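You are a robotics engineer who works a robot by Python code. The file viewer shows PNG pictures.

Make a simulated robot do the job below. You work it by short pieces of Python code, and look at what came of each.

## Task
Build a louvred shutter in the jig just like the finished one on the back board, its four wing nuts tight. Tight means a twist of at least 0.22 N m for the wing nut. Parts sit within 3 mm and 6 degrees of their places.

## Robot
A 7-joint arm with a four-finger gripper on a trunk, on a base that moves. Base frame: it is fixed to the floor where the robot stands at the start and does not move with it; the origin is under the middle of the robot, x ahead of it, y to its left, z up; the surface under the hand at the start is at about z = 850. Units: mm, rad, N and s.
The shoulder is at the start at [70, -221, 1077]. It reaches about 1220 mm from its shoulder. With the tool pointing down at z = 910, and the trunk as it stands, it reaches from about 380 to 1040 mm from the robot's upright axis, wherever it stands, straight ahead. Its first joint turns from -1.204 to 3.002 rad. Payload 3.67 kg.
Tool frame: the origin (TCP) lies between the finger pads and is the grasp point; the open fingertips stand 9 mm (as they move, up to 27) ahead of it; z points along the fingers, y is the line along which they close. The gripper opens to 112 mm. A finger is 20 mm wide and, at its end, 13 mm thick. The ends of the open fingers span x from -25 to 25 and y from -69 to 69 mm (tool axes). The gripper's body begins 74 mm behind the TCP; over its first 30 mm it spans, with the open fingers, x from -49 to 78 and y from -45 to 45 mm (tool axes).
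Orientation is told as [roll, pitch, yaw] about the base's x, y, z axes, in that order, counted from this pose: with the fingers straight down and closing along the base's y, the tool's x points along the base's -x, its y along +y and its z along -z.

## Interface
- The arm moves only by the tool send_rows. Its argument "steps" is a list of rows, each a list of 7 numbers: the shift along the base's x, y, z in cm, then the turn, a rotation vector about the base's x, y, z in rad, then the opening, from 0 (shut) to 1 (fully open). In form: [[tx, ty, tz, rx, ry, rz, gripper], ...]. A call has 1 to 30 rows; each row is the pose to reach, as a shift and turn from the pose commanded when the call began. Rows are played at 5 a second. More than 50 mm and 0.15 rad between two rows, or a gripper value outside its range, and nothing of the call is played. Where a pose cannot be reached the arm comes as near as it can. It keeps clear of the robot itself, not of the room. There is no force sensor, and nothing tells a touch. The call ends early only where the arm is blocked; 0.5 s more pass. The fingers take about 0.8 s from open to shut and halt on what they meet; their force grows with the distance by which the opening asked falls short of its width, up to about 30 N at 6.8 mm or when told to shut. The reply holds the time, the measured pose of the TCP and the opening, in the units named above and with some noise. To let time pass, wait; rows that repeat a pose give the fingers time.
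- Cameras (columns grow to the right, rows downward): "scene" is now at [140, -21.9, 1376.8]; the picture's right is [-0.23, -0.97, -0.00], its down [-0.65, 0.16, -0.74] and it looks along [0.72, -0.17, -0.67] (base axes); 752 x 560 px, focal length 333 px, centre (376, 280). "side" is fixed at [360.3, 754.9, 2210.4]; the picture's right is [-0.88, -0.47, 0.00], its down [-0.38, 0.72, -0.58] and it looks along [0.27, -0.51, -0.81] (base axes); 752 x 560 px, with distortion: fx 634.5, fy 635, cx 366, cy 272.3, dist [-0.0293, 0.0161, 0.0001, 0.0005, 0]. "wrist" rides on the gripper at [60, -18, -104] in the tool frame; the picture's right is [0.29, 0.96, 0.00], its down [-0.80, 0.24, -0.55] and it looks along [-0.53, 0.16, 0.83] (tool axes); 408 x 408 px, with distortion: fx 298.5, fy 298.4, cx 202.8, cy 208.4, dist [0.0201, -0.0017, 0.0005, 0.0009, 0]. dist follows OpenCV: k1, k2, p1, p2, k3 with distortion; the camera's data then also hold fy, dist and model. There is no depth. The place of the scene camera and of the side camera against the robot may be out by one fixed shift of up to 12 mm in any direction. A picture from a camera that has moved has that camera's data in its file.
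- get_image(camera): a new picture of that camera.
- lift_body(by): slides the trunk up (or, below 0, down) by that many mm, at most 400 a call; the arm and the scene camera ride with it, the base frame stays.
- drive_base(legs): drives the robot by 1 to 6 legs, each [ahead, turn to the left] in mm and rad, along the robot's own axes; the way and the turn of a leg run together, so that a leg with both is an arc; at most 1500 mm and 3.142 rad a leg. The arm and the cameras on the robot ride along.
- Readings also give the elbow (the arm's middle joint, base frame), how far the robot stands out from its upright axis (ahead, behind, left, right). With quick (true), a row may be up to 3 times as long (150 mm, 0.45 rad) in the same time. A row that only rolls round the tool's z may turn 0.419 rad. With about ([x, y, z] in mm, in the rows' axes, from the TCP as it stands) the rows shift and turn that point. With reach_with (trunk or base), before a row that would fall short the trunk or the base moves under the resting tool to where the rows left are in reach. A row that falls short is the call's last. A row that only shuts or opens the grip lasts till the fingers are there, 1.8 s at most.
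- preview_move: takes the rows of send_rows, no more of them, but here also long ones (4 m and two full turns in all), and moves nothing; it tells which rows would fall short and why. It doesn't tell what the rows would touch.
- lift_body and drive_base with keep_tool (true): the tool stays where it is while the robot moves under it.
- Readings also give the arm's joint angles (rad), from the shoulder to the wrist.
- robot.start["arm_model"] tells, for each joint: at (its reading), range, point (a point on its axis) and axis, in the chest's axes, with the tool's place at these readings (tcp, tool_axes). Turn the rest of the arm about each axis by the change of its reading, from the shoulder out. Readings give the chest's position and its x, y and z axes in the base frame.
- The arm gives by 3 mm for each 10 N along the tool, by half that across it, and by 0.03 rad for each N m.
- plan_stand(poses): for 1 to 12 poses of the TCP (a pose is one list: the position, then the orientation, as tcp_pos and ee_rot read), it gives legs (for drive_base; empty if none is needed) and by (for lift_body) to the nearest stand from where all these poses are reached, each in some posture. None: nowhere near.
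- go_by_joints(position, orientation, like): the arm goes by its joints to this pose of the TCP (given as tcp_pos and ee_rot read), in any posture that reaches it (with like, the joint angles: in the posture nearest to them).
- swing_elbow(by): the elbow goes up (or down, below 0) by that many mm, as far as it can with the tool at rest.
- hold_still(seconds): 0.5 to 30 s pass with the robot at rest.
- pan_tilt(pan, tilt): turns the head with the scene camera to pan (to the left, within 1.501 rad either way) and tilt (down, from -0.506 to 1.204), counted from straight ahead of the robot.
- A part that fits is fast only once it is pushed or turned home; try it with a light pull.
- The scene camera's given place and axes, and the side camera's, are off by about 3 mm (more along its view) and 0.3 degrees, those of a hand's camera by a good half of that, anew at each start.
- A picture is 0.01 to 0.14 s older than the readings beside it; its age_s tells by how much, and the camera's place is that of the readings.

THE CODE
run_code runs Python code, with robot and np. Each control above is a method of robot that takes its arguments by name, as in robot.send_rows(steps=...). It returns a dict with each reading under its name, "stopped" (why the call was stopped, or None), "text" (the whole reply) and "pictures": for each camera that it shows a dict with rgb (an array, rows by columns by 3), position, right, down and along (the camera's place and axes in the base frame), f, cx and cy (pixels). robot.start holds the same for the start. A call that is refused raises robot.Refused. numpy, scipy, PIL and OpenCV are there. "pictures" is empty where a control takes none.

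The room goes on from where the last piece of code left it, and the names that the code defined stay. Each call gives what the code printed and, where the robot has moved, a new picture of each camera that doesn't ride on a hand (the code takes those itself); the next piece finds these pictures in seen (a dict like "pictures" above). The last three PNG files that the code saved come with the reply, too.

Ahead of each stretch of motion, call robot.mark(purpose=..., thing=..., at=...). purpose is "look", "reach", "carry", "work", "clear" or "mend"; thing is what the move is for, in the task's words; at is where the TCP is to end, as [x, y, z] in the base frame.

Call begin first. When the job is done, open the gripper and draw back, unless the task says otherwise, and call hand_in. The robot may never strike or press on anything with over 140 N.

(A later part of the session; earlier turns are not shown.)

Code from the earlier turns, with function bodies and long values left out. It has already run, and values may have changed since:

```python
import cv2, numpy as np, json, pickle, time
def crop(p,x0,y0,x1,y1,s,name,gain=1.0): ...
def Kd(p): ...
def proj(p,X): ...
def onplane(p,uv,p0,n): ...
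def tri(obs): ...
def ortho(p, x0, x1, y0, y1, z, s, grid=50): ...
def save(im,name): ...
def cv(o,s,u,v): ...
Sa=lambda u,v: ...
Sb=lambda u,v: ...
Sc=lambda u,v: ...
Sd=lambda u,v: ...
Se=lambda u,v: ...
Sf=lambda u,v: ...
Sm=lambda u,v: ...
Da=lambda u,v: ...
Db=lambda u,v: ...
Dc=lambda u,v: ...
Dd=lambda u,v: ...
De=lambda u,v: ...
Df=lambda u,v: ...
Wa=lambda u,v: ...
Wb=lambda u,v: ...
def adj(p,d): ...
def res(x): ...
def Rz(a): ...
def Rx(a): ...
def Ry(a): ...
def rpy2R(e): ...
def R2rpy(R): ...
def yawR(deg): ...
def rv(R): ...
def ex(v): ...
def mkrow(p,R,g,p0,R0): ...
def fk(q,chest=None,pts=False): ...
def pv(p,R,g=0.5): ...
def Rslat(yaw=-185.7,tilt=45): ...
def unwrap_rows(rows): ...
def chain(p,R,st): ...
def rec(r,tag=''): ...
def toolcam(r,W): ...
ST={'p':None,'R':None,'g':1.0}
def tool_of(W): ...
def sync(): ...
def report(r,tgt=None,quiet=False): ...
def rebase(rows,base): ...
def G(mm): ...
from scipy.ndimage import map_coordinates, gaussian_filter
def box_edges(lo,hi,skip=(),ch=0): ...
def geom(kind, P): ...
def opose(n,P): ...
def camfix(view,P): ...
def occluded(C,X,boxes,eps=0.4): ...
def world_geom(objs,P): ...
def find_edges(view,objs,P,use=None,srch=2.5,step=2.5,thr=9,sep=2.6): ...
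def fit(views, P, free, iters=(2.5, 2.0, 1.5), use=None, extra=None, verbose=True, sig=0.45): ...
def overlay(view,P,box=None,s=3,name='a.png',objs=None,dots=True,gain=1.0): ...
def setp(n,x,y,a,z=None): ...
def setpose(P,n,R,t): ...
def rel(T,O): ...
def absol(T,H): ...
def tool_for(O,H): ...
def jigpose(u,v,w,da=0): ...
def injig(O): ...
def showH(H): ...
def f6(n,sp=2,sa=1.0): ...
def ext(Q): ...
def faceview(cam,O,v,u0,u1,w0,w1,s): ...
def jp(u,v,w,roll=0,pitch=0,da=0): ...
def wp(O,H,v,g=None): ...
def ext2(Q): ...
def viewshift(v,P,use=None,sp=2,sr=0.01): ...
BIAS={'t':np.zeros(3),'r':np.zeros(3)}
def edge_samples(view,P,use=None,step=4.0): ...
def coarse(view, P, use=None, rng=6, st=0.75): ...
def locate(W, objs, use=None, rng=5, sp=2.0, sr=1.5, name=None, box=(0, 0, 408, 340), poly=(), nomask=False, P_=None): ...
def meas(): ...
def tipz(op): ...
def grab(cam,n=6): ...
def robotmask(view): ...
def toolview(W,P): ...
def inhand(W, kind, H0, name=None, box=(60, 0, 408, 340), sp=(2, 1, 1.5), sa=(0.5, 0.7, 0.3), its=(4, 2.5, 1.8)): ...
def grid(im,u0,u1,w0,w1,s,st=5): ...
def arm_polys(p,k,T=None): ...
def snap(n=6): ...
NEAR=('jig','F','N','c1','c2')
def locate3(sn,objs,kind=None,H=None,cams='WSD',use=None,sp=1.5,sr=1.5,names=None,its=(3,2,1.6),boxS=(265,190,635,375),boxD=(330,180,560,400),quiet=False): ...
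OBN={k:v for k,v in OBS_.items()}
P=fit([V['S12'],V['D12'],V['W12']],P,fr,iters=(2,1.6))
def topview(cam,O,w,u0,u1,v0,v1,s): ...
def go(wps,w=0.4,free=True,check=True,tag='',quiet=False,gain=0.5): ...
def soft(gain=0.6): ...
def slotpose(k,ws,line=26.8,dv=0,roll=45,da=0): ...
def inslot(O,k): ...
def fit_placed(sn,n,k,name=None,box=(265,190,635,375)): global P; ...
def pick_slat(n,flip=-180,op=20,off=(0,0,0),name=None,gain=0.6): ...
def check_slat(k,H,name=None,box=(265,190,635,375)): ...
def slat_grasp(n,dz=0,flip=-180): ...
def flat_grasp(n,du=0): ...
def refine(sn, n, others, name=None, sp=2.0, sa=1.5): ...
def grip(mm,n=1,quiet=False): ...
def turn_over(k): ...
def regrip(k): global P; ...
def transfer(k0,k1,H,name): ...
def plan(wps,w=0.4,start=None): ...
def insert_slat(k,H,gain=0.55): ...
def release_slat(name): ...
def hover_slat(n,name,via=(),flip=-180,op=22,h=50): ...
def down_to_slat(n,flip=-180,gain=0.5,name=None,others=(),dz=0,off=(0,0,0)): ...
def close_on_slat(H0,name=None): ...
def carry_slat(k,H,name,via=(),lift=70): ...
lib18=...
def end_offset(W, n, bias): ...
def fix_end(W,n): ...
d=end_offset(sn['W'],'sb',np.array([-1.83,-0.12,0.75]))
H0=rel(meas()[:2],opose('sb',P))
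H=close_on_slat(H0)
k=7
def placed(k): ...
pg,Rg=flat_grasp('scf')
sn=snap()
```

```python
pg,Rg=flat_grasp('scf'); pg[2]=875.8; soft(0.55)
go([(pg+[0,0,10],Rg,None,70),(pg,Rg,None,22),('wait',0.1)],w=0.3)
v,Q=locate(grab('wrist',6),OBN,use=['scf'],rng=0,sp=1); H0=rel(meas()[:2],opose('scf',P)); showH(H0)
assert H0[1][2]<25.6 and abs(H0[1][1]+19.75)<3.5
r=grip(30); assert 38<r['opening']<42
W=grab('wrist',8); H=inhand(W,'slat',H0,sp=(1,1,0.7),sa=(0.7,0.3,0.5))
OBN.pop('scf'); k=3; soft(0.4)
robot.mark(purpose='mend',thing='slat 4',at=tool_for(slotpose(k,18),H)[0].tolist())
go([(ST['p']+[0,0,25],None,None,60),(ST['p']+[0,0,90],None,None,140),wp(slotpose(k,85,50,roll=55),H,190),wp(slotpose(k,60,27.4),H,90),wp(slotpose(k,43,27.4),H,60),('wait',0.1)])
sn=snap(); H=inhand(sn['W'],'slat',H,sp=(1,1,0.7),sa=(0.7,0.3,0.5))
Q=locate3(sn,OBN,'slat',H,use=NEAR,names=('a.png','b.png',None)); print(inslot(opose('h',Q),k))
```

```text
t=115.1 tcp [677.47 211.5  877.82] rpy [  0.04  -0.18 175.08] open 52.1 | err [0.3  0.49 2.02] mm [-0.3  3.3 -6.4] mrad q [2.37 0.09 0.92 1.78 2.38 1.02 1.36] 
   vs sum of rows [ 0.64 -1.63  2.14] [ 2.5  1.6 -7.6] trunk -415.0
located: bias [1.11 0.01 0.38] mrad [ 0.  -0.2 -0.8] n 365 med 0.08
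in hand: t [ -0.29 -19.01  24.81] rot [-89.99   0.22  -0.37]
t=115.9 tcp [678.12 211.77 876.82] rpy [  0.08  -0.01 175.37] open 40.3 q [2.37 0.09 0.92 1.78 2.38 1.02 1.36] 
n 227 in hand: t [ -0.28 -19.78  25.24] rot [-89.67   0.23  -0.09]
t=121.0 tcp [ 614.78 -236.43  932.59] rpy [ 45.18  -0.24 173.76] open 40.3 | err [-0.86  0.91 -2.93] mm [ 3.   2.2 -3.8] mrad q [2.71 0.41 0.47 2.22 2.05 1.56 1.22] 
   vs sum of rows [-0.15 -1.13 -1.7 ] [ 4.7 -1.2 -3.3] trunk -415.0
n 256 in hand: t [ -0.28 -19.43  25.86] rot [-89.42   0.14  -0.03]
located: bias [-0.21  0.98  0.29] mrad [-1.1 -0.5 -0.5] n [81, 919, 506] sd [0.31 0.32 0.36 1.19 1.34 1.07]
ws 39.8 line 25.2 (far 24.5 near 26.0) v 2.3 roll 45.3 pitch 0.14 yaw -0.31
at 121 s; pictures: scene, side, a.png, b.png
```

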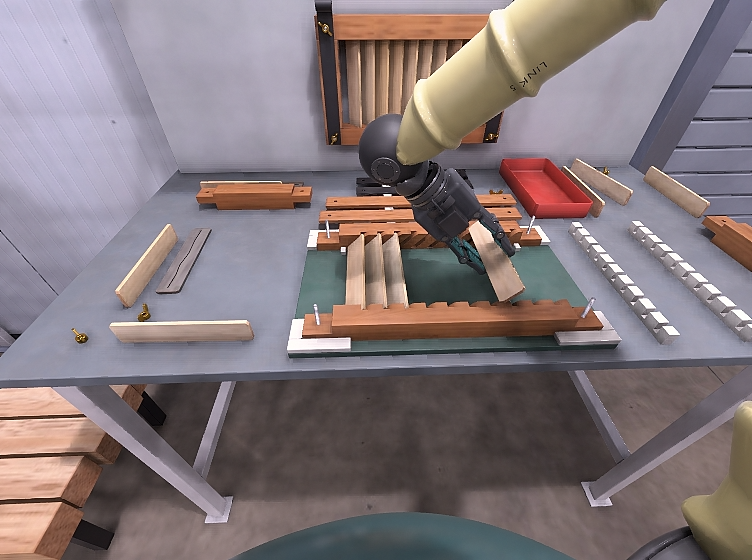

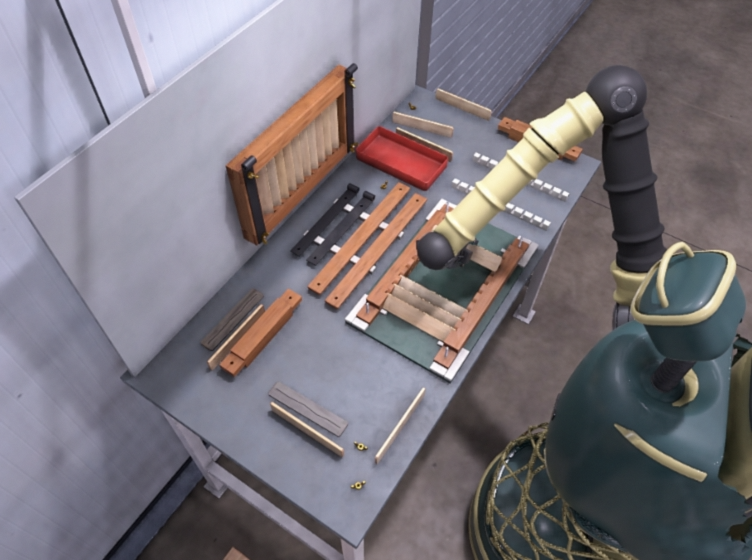

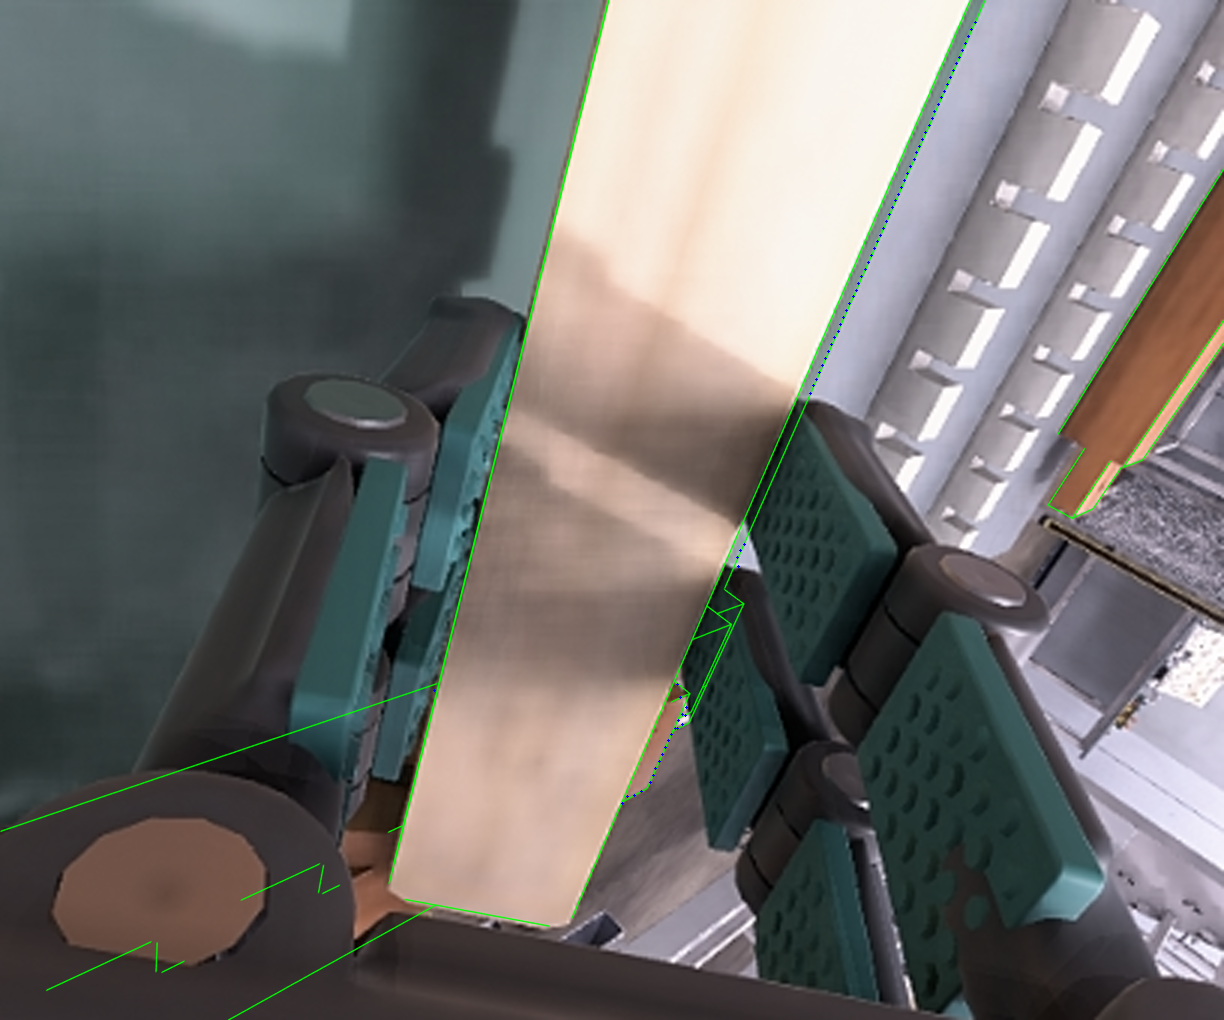

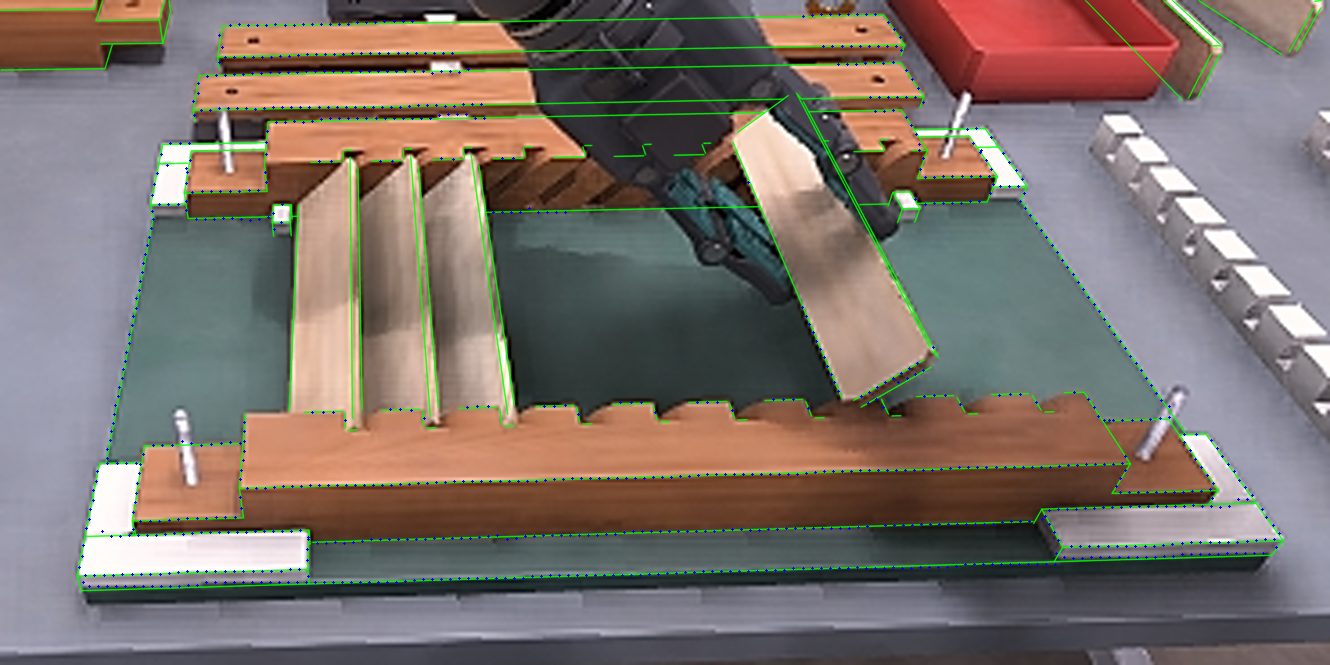

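```python
soft(0.68)
go([wp(slotpose(k,38,27.4),H,15),wp(slotpose(k,19,27.6),H,35)],w=0.3)
sn=snap(); _=inhand(sn['W'],'slat',H,sp=(1,1,0.7),sa=(0.7,0.3,0.5))
Q=locate3(sn,OBN,'slat',H,use=NEAR,names=(None,'b.png',None),boxS=(340,170,570,350)); print(inslot(opose('h',Q),k))
```

```text
t=123.1 tcp [ 617.89 -212.14  912.62] rpy [ 45.67  -0.19 174.32] open 40.3 | err [-0.25  0.3   0.94] mm [-1.4  2.2  4. ] mrad q [2.65 0.37 0.5  2.21 2.05 1.54 1.26] 
   vs sum of rows [ 0.29 -1.43  0.2 ] [2.7 0.5 1.8] trunk -415.0
n 270 in hand: t [ -0.28 -19.46  25.8 ] rot [-89.49   0.21  -0.09]
located: bias [ 0.52  1.16 -0.86] mrad [-0.5  0.6  0.3] n [136, 905, 487] sd [0.28 0.27 0.25 1.1  1.05 0.81]
ws 18.8 line 27.9 (far 28.0 near 27.7) v -0.5 roll 44.9 pitch 0.18 yaw 0.27
at 123 s; pictures: scene, side, b.png
```

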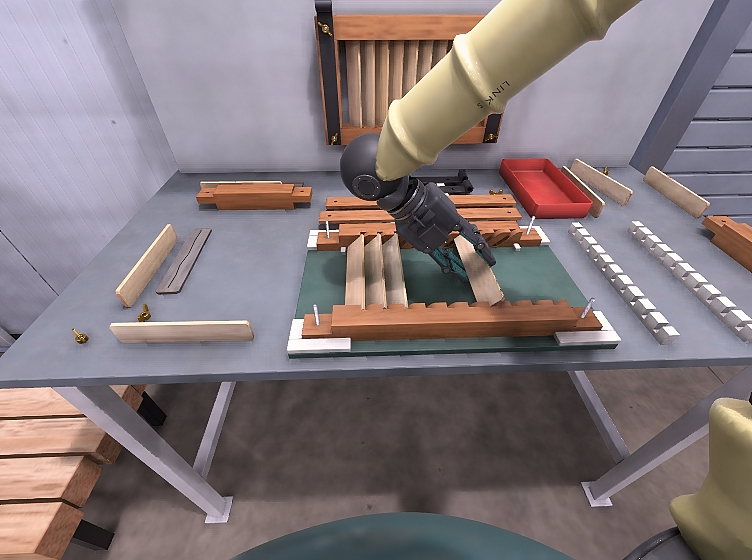

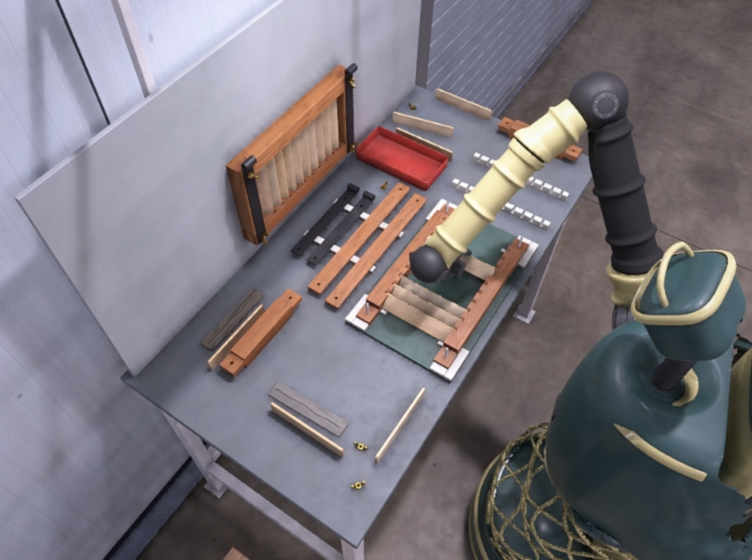

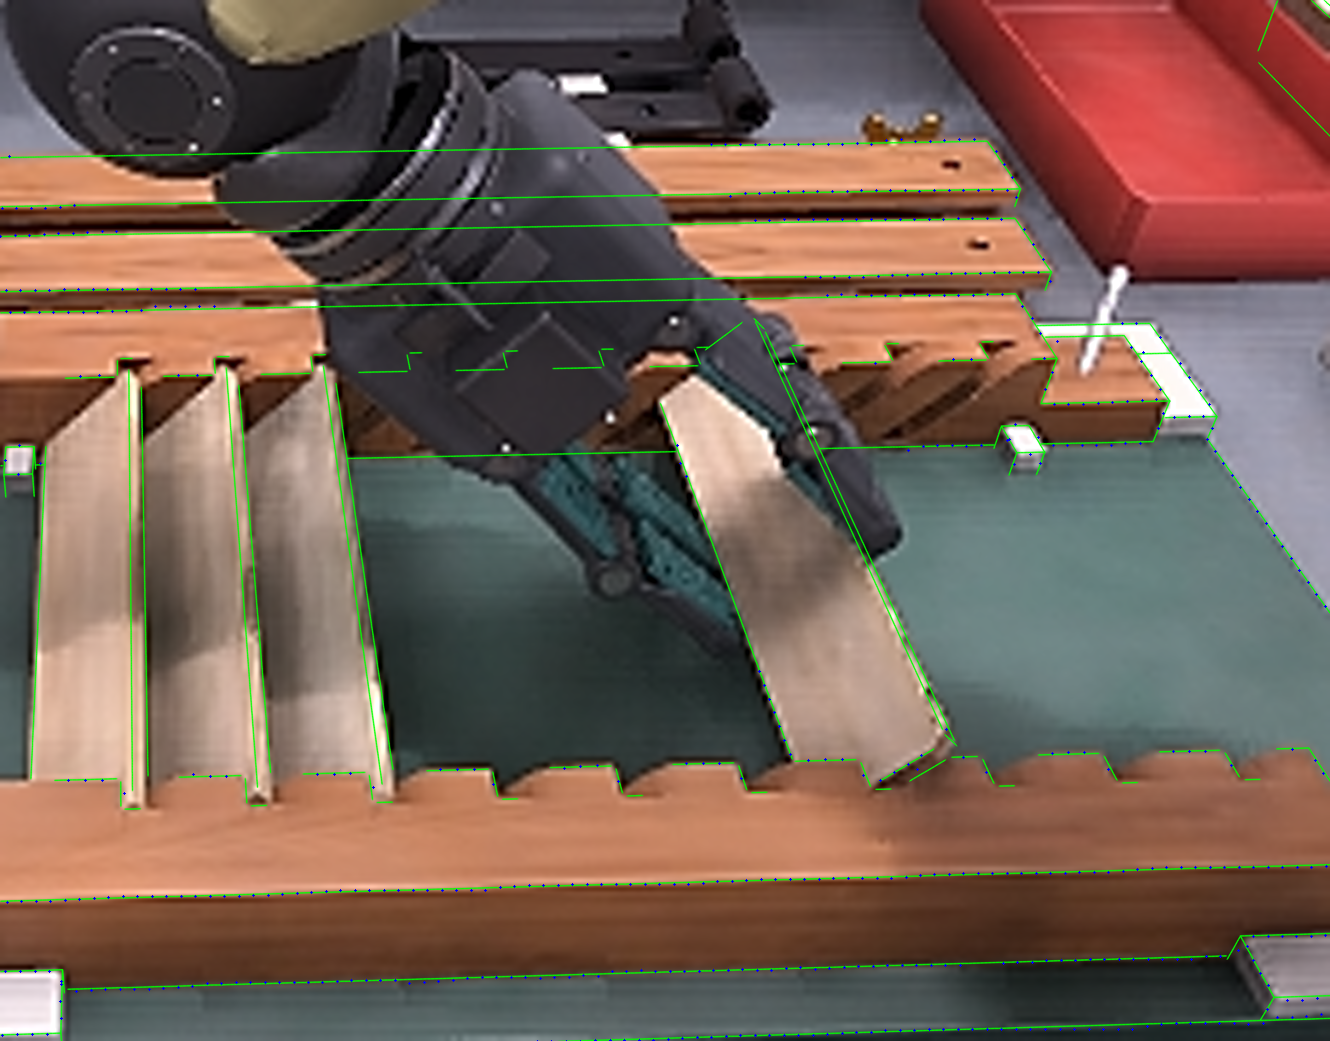

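```python
turn_over(k)
sn=snap(); fit_placed(sn,'tmp3',3)
BIAS['t']=np.array([0.2,3,-2.5])
H0=regrip(3)
```

```text
t=127.5 tcp [ 612.17 -275.39  935.7 ] rpy [-45.08   0.04 174.24] open 22.7 | err [ 0.64 -1.04 -0.59] mm [ 1.3 -0.8  0.5] mrad q [2.62 1.59 0.82 2.22 2.25 1.22 0.83] 
   vs sum of rows [ 0.45 -2.95 -0.18] [ 5.2  0.9 -1.7] trunk -415.0
tmp3 lies at ws 5.5 line 29.3 (far 29.4 near 29.3) v -0.2 roll 45.4 pitch 0.03 yaw 0.04 | cam [-0.09 -0.26  0.11 -0.09  0.05  0.13]
ws 6.3 line 30.7 (far 30.6 near 30.7) v -0.2 roll 46.2 pitch 0.06 yaw 0.03
located: bias [-0.94  3.44 -2.05] mrad [-2.7 -0.5 -1.4] n 269 med 0.1
t=129.4 tcp [ 613.21 -234.78  900.34] rpy [-46.01   0.2  174.03] open 16.4 | err [-2.22  1.62 -0.29] mm [-3.3 -4.3 -3.6] mrad q [2.57 1.54 0.77 2.27 2.23 1.06 0.83] 
   vs sum of rows [-1.44 -1.83  0.24] [ 2.3 -2.6 -4.8] trunk -415.0
located: bias [ 0.06  2.79 -1.51] mrad [-1.1 -0.9 -0. ] n 300 med 0.21
in hand: t [ 1.07  0.7  48.07] rot [-179.93   -0.29    0.11]
at 129 s; pictures: scene, side, a.png, b.png
```

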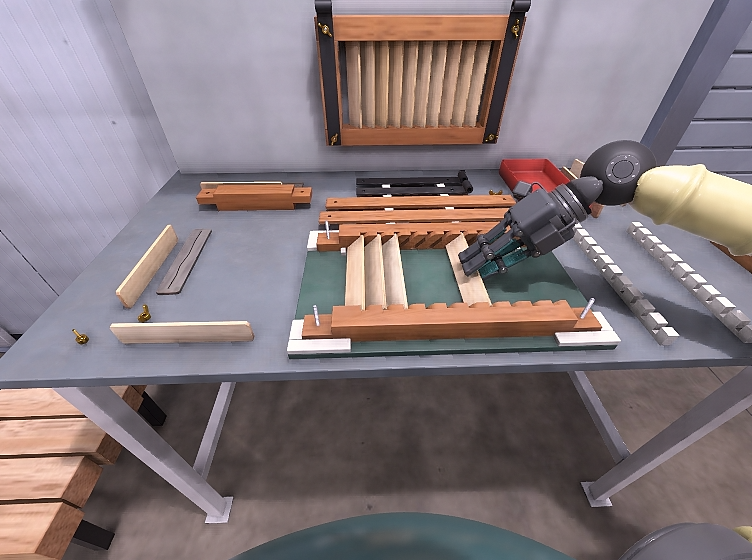

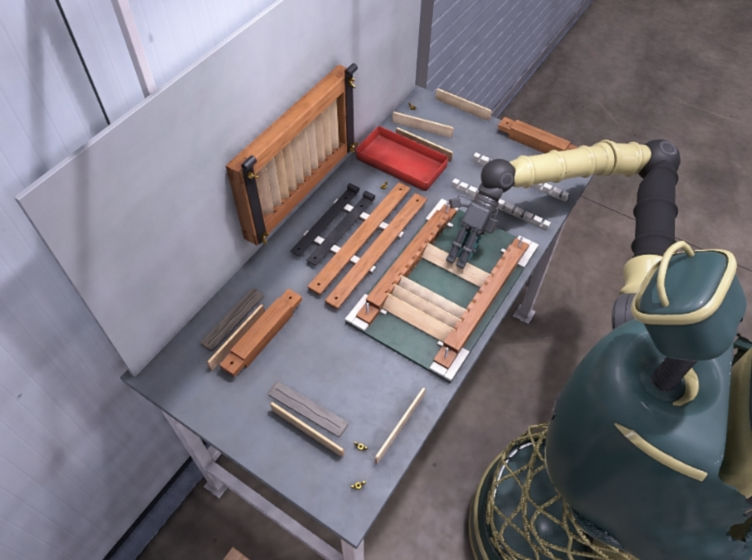

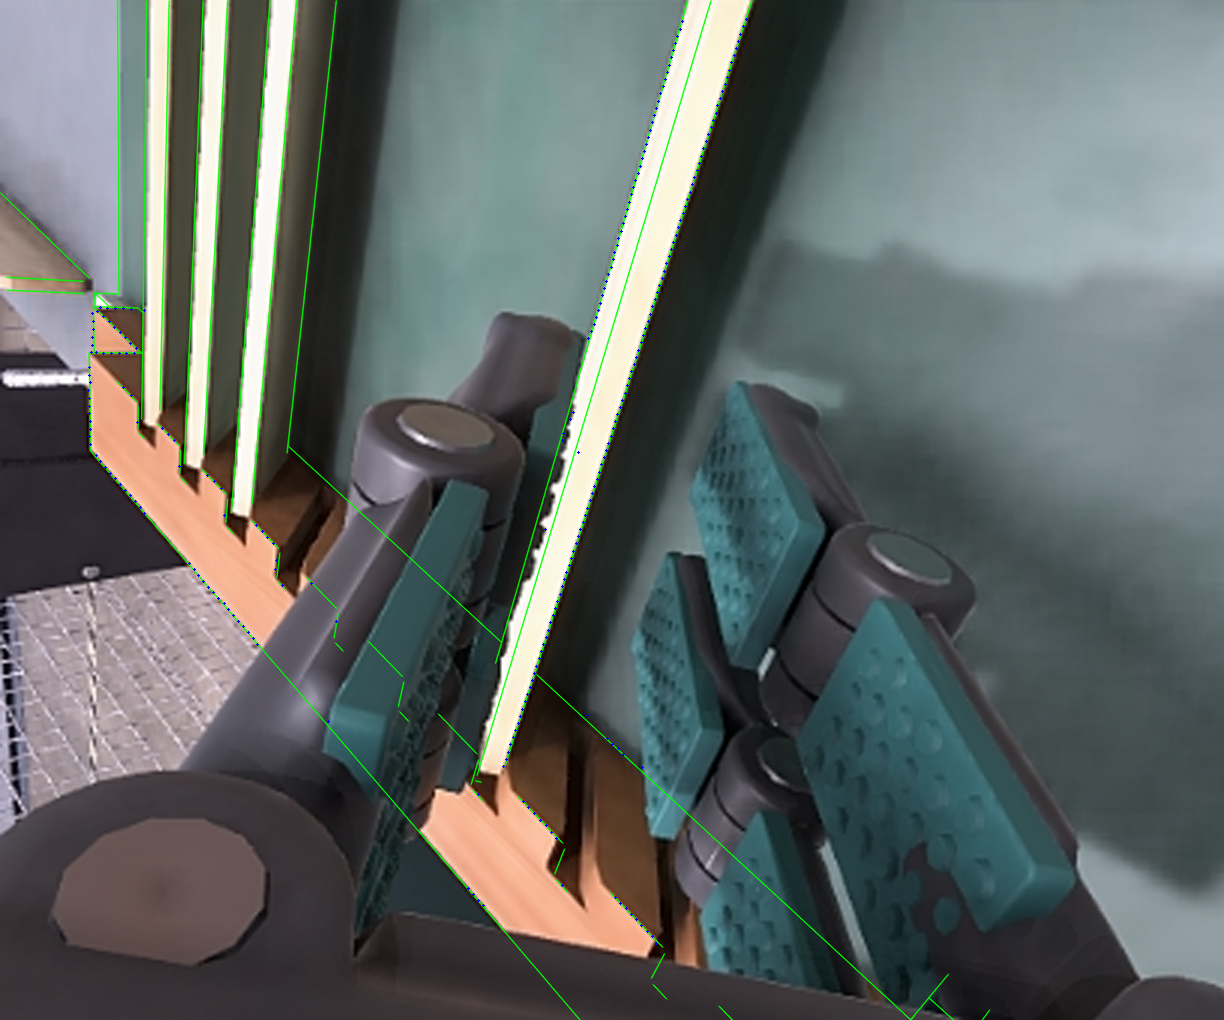

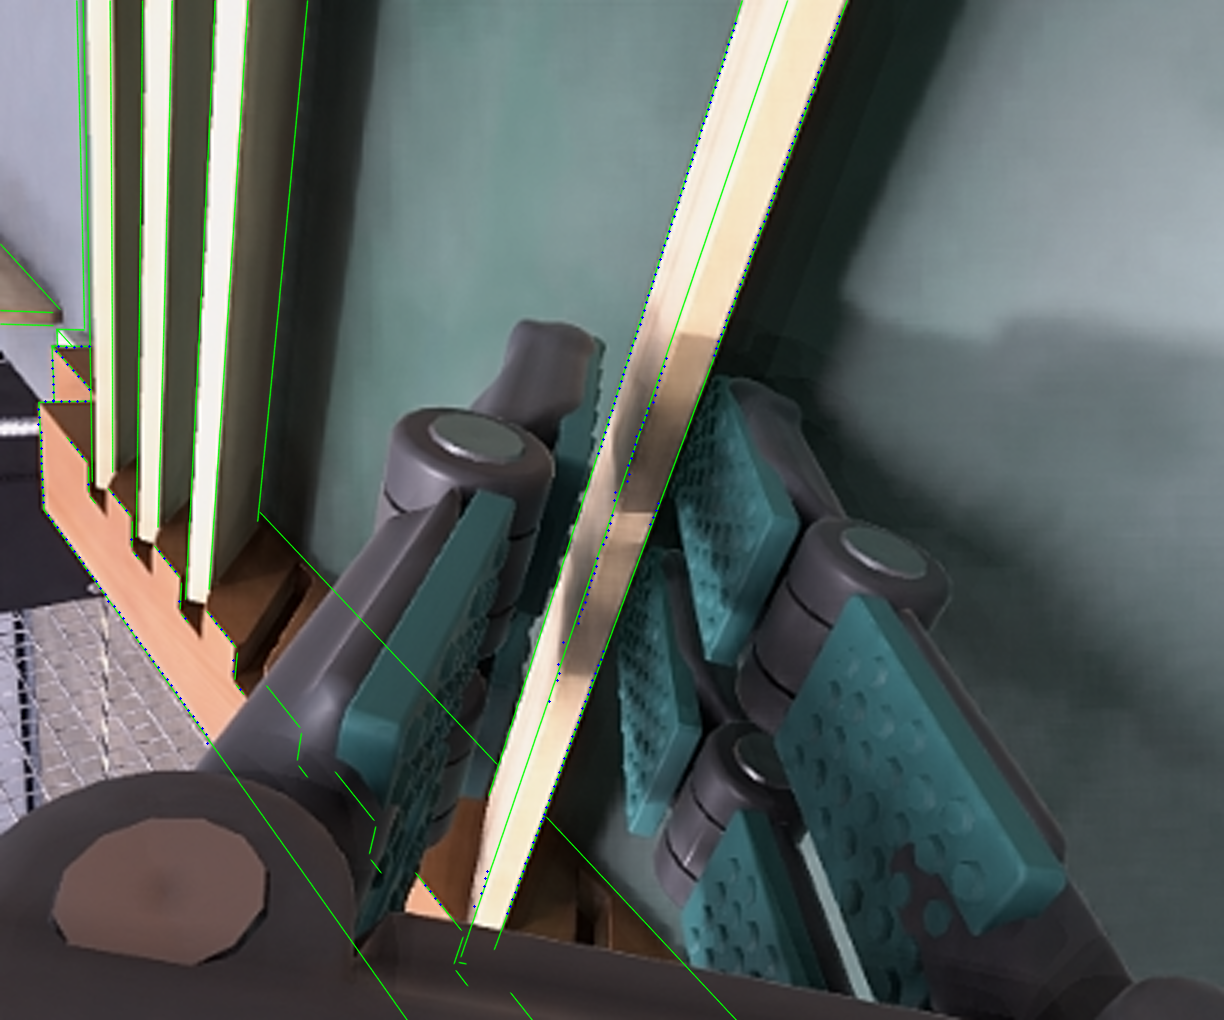

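```python
H=close_on_slat(H0); OBN.pop('tmp3')
sn=check_slat(3,H)
transfer(3,6,H,'slat 4'); k=6
sn=snap(); H=inhand(sn['W'],'slat',H,sp=(0.05,0.3,1.0),sa=(0.5,0.4,0.3))
sn=check_slat(k,H,'b.png',(300,150,560,350))
```

```text
t=130.0 tcp [ 614.37 -236.45  900.56] rpy [-45.97   0.1  174.15] open 5.9 q [2.57 1.54 0.77 2.27 2.23 1.07 0.83] 
n 93 in hand: t [ 1.07  0.18 49.05] rot [179.98   0.22   0.04]
located: bias [-0.42  2.25 -1.51] mrad [-0.9  0.5 -0.8] n [117, 1037, 562] sd [0.42 0.38 0.22 0.85 1.19 1.32]
ws 5.6 line 29.4 (far 29.1 near 29.6) v 0.1 roll 45.9 pitch -0.14 yaw -0.29
t=132.9 tcp [ 622.09 -181.53  939.73] rpy [-45.27  -0.19 174.37] open 5.9 | err [ 1.91 -1.24  1.22] mm [ 4.4  0.5 -0.5] mrad q [2.53 1.38 0.84 2.27 2.29 0.98 0.91] 
   vs sum of rows [ 1.09 -3.9   1.16] [ 5.6  0.5 -3.9] trunk -415.0
n 137 in hand: t [ 1.07 -0.12 49.86] rot [179.89   0.27   0.16]
located: bias [-0.22  0.55 -1.45] mrad [ 2.1 -2.1  1.5] n [147, 968, 548] sd [0.29 0.29 0.22 0.76 0.97 1.01]
ws 44.2 line 26.9 (far 26.9 near 26.9) v -2.5 roll 45.3 pitch -0.02 yaw -0.01
at 133 s; pictures: scene, side, b.png
```

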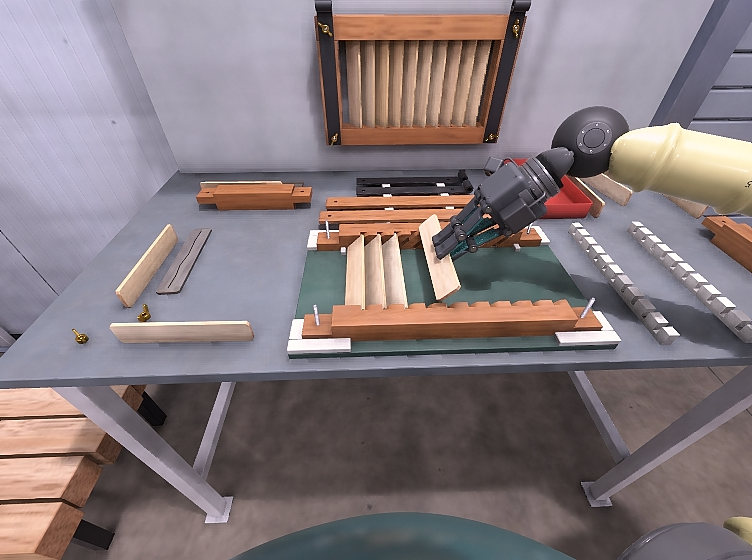

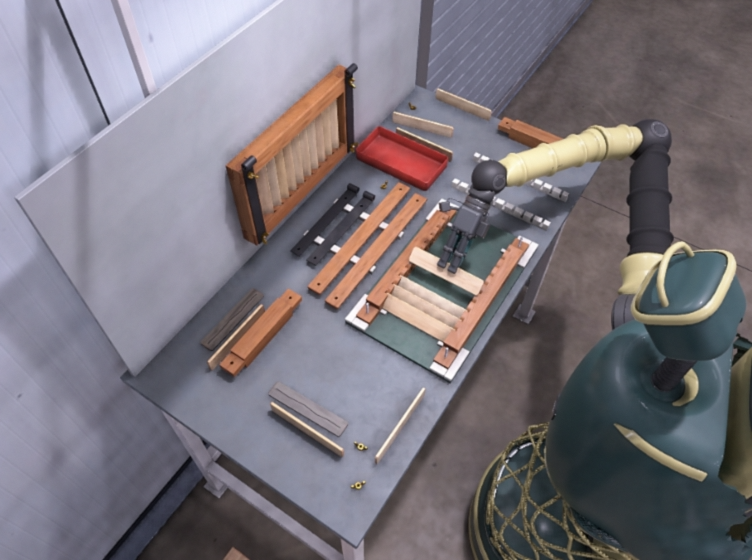

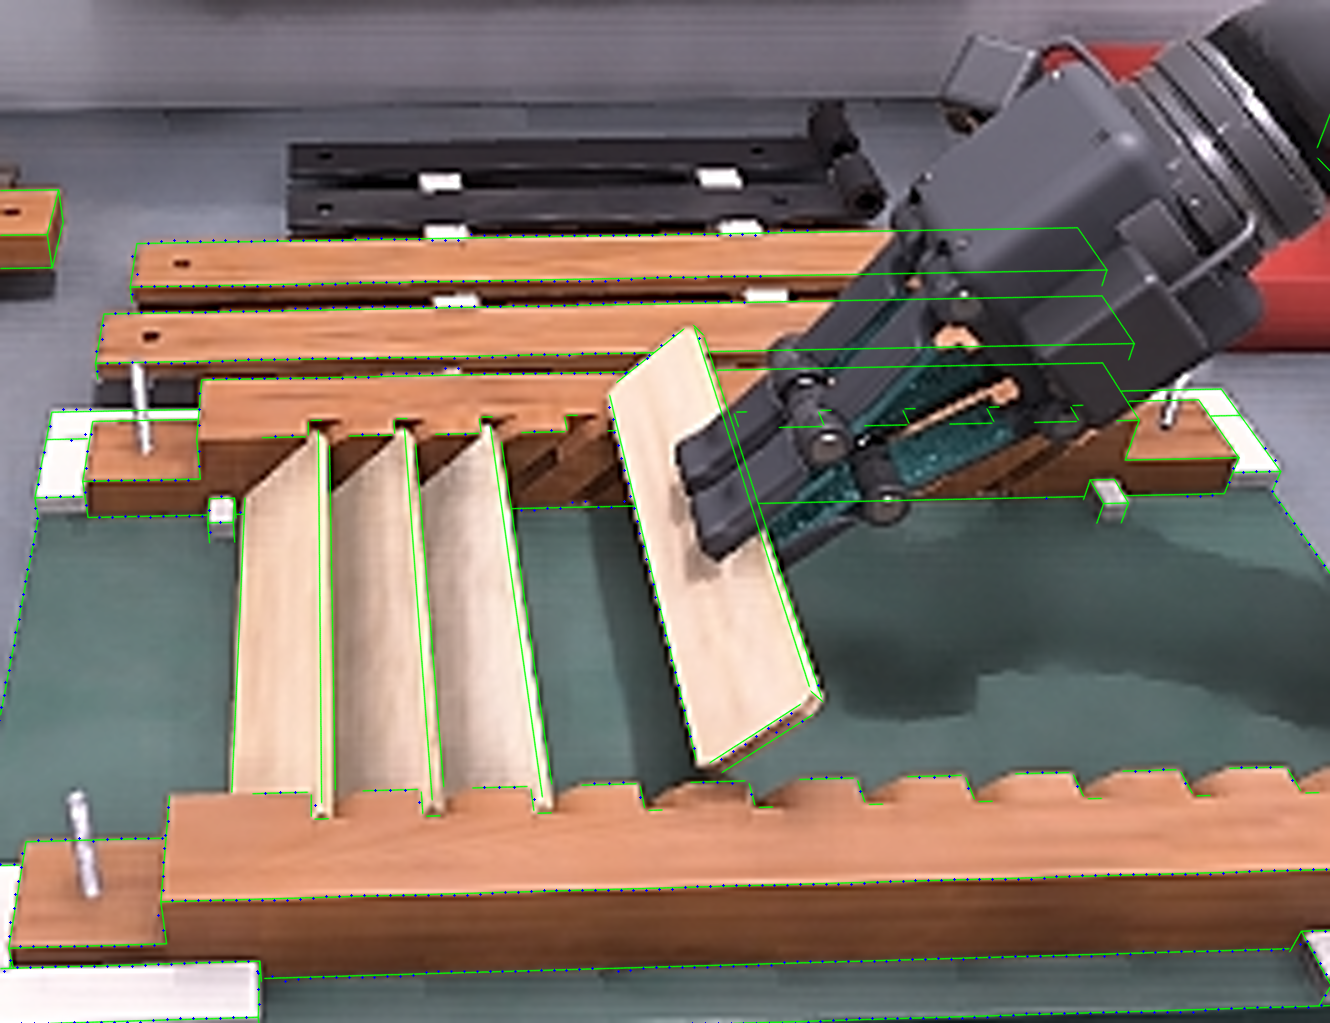

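```python
lib19 = r'''
def finish_slat(k,H,name,gain=0.62,pic='b.png'):
    insert_slat(k,H,gain)
    sn=snap(); Q=locate3(sn,OBN,'slat',H,use=NEAR,names=(None,pic,None),boxS=(300,150,620,350)); O=opose('h',Q); print(inslot(O,k))
    H2=inhand(sn['W'],'slat',H,sp=(0.05,0.3,1.0),sa=(0.5,0.4,0.3))
    t,e=injig(O)
    if t[2]-11.3>9.5 or abs(H2[1][2]-H[1][2])>2 or abs(e[1])>0.8: raise RuntimeError('slat not down')
    release_slat(name); placed(k)
'''
open('lib19.py','w').write(lib19); exec(lib19)
finish_slat(k,H,'slat 4')
hover_slat('sa','slat 5',via=[(ST['p']+[10,-5,45],None,None,150)])
sn=snap(); BIAS['t']=np.array([0.5,-0.3,0.7]); refine(sn,'sa',['sf','rl'],None,sp=0.5,sa=0.3); fix_end(sn['W'],'sa')
v,Q=locate(sn['W'],OBN,use=['sa'],rng=0,sp=0.3,name='a.png')
```

```text
t=134.9 tcp [ 623.06 -145.21  901.79] rpy [-45.45   0.03 174.56] open 5.9 | err [-0.85 -0.68 -0.83] mm [ 5.6 -2.4 -1. ] mrad q [2.46 1.3  0.81 2.31 2.24 0.83 0.92] 
   vs sum of rows [-0.56 -3.46 -0.15] [ 8.4 -1.1 -5.6] trunk -415.0
located: bias [ 0.72  0.37 -0.49] mrad [ 1.1 -2.1 -0.1] n [144, 912, 512] sd [0.38 0.37 0.31 0.99 1.17 1.17]
ws 7.1 line 27.6 (far 27.7 near 27.5) v -0.5 roll 45.3 pitch -0.11 yaw -0.05
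n 127 in hand: t [ 1.07 -0.01 50.45] rot [179.66   0.17  -0.03]
t=141.0 tcp [732.07 343.09 948.31] rpy [ -0.09  -0.08 174.22] open 21.8 | err [0.99 0.73 2.31] mm [ 1.7  1.3 -0.6] mrad q [ 2.3  -0.11  1.01  1.36  2.47  1.25  1.29] 
   vs sum of rows [ 0.34 -1.87  2.02] [ 5.3  0.5 -2.4] trunk -415.0
sa moved by [np.float64(0.12), np.float64(-0.15), np.float64(-0.13)] bias [-0.07  0.38  1.31] [-0.3  0.6  0.6]
end at 99.3 (step 54): slat lies -2.9 mm further along itself
located: bias [2.87 0.06 1.29] mrad [-0.4  0.1  1. ] n 278 med 0.15
at 141 s; pictures: scene, side, b.png, a.png
```

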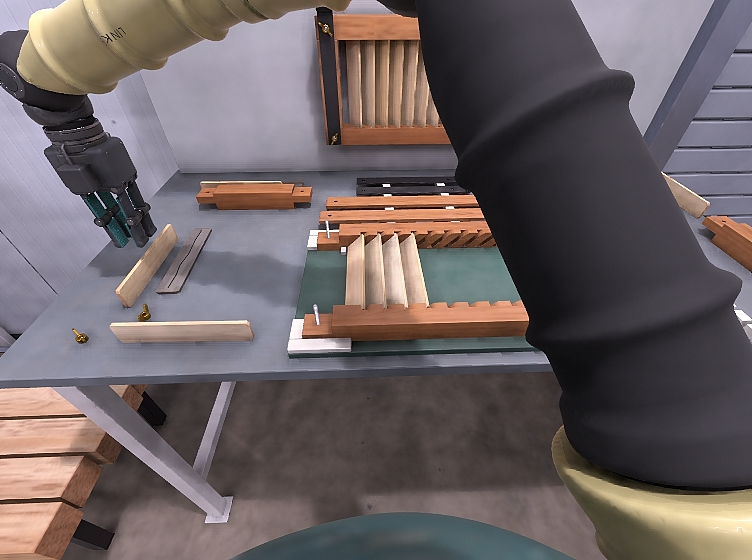

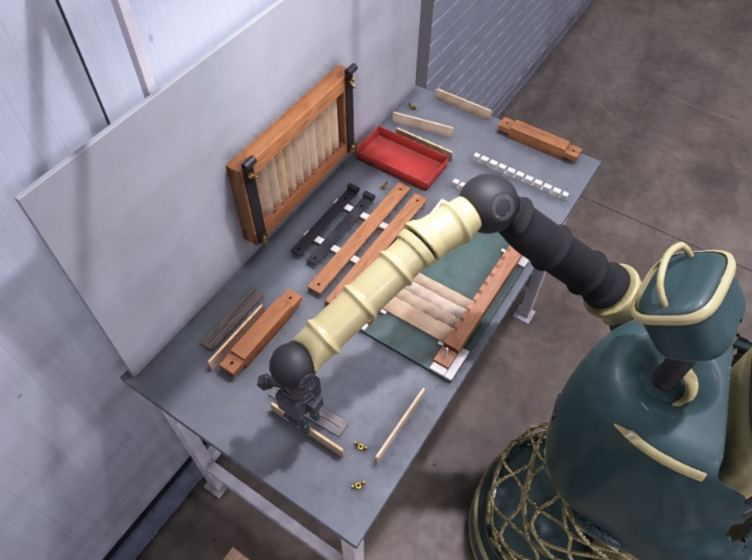

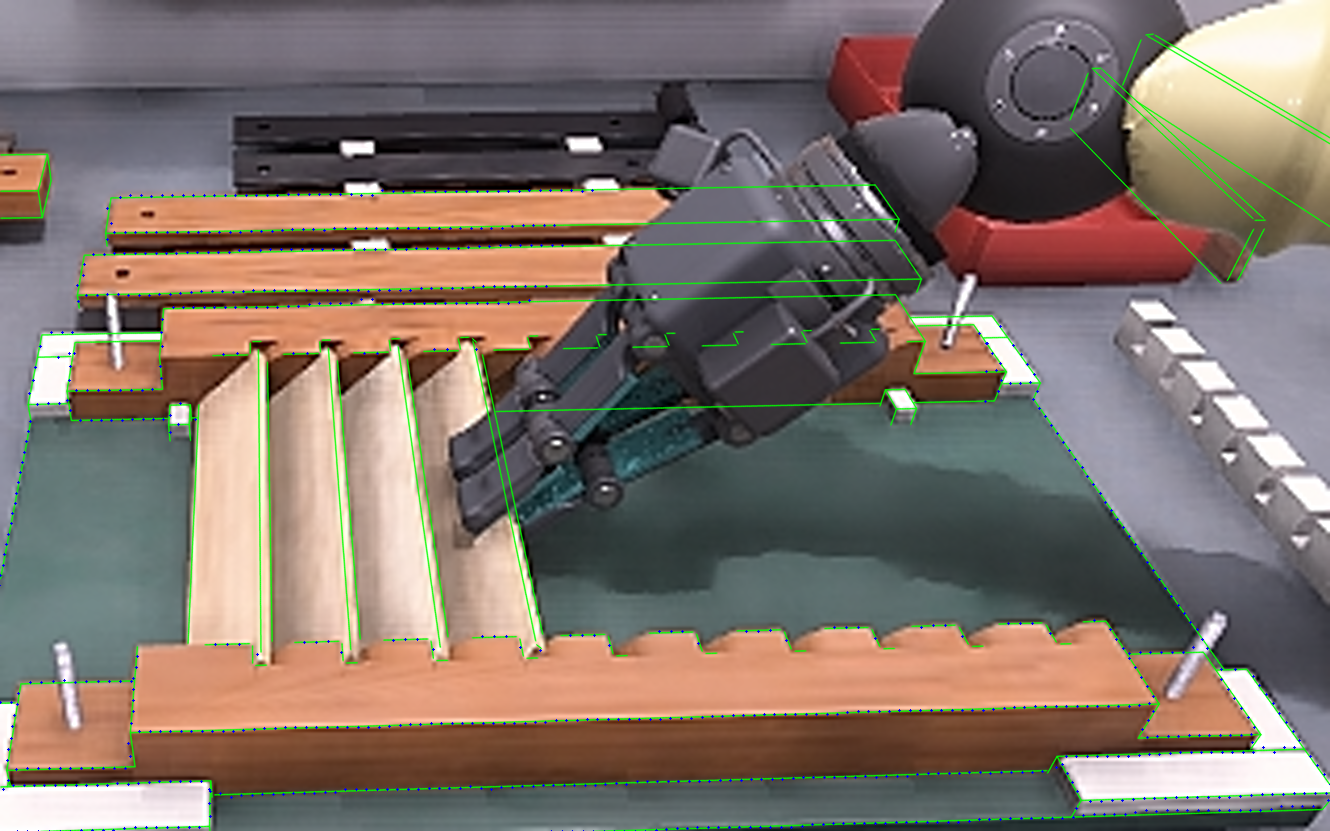

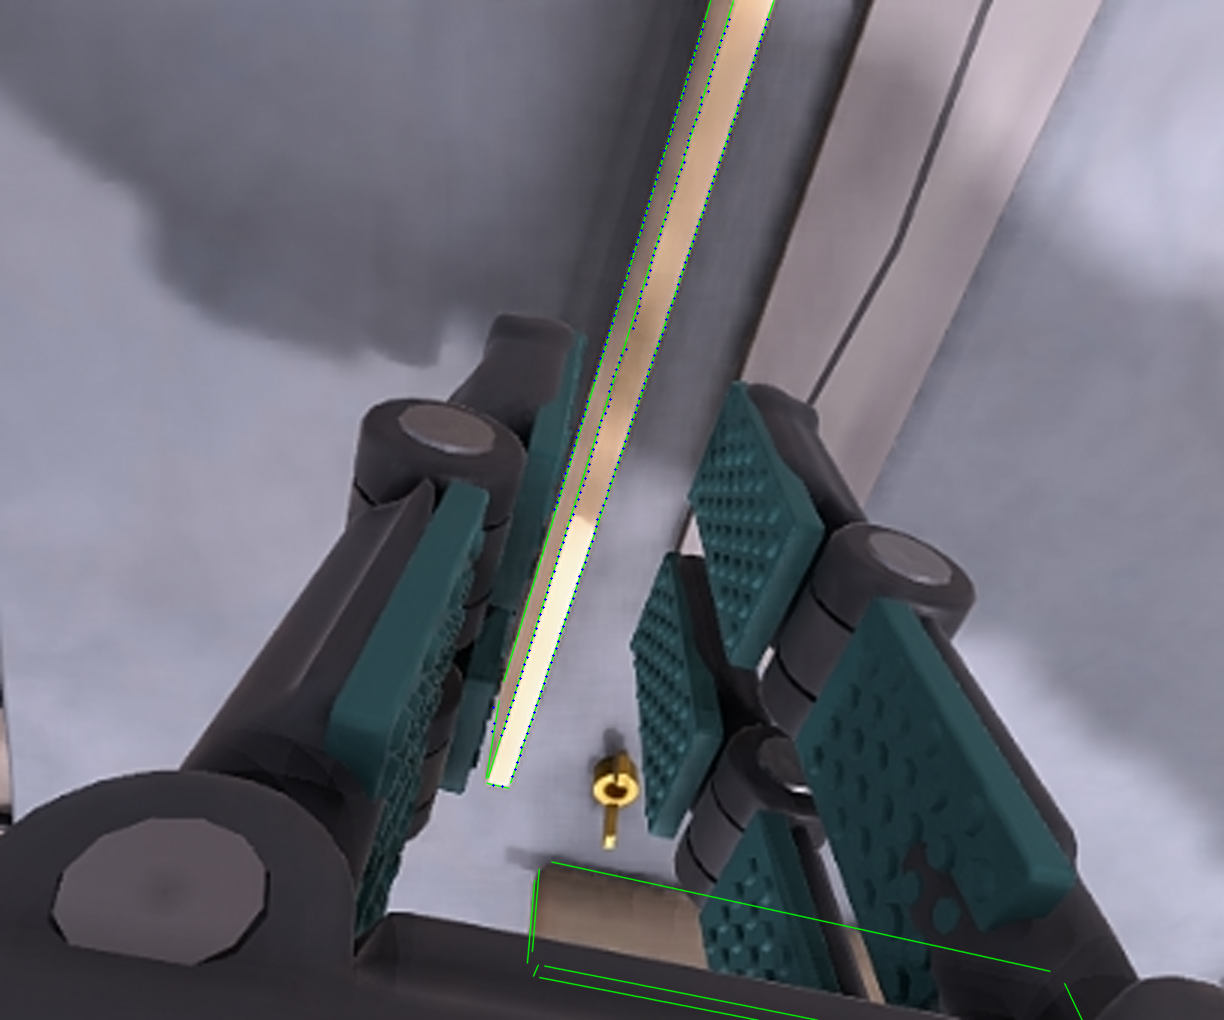

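```python
lib20 = r'''
def take_slat(n,k,name,flip=-180,others=(),via=(),lift=70,dz=0,off=(0,0,0)):
    H0=down_to_slat(n,flip,others=others,dz=dz,off=off)
    y=H0[1][1]+H0[0][1,2]*30
    if abs(y)>1.3:
        go([(ST['p']+ST['R'][:,1]*y*0.75,None,None,10)],w=0.2)
        locate(grab('wrist',6),OBN,use=[n]+list(others),rng=0,sp=1.0); H0=rel(meas()[:2],opose(n,P)); showH(H0)
        if abs(H0[1][1]+H0[0][1,2]*30)>1.6: raise RuntimeError('not centred')
    H=close_on_slat(H0); OBN.pop(n); soft(0.5)
    b=np.array([0.3,0.8,-0.9]); ST['p']=ST['p']+b-BIAS['t']; BIAS['t']=b; BIAS['r']=np.zeros(3)
    carry_slat(k,H,name,via,lift)
    sn=snap(); H=inhand(sn['W'],'slat',H,sp=(0.05,0.3,1.0),sa=(0.5,0.4,0.3))
    Q=locate3(sn,OBN,'slat',H,use=NEAR,names=(None,'b.png',None),boxS=(300,150,620,350)); print(inslot(opose('h',Q),k))
    return H
'''
open('lib20.py','w').write(lib20); exec(lib20)
BIAS['t'][0]=1.2; k=5
H=take_slat('sa',k,'slat 5')
```

```text
t=142.5 tcp [732.81 343.28 896.7 ] rpy [  0.02  -0.1  174.27] open 21.8 | err [1.62 1.06 0.69] mm [-0.1  1.8  2.4] mrad q [ 2.25 -0.12  0.98  1.4   2.44  1.18  1.32] 
   vs sum of rows [ 1.22 -1.02  0.67] [ 5.1  0.6 -0.3] trunk -415.0
located: bias [ 1.6  -1.11  0.29] mrad [-1.3 -0.   1.7] n 326 med 0.23
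in hand: t [-1.94  0.03 47.19] rot [-179.93    0.09    0.18]
t=143.3 tcp [733.29 342.   895.51] rpy [  0.07  -0.1  174.3 ] open 5.9 q [ 2.25 -0.12  0.98  1.4   2.44  1.18  1.32] 
n 190 in hand: t [-1.94  0.24 47.63] rot [-179.7    -0.06    0.11]
t=148.2 tcp [ 618.37 -212.24  937.72] rpy [-44.59   0.17 174.  ] open 5.9 | err [-1.47 -1.12 -0.02] mm [-2.  -0.7 -4.3] mrad q [2.6  1.44 0.79 2.26 2.27 1.04 0.89] 
   vs sum of rows [-1.21 -2.14  0.71] [ 2.3 -0.9 -4.2] trunk -415.0
n 135 in hand: t [-1.94 -0.03 48.23] rot [-179.12    0.07    0.39]
located: bias [ 2.2  -1.72  0.05] mrad [-1.7 -2.6  1.9] n [142, 997, 562] sd [0.25 0.29 0.21 0.67 0.93 1.09]
ws 43.6 line 24.9 (far 24.4 near 25.4) v -1.2 roll 45.4 pitch -0.11 yaw -0.42
at 148 s; pictures: scene, side, b.png
```

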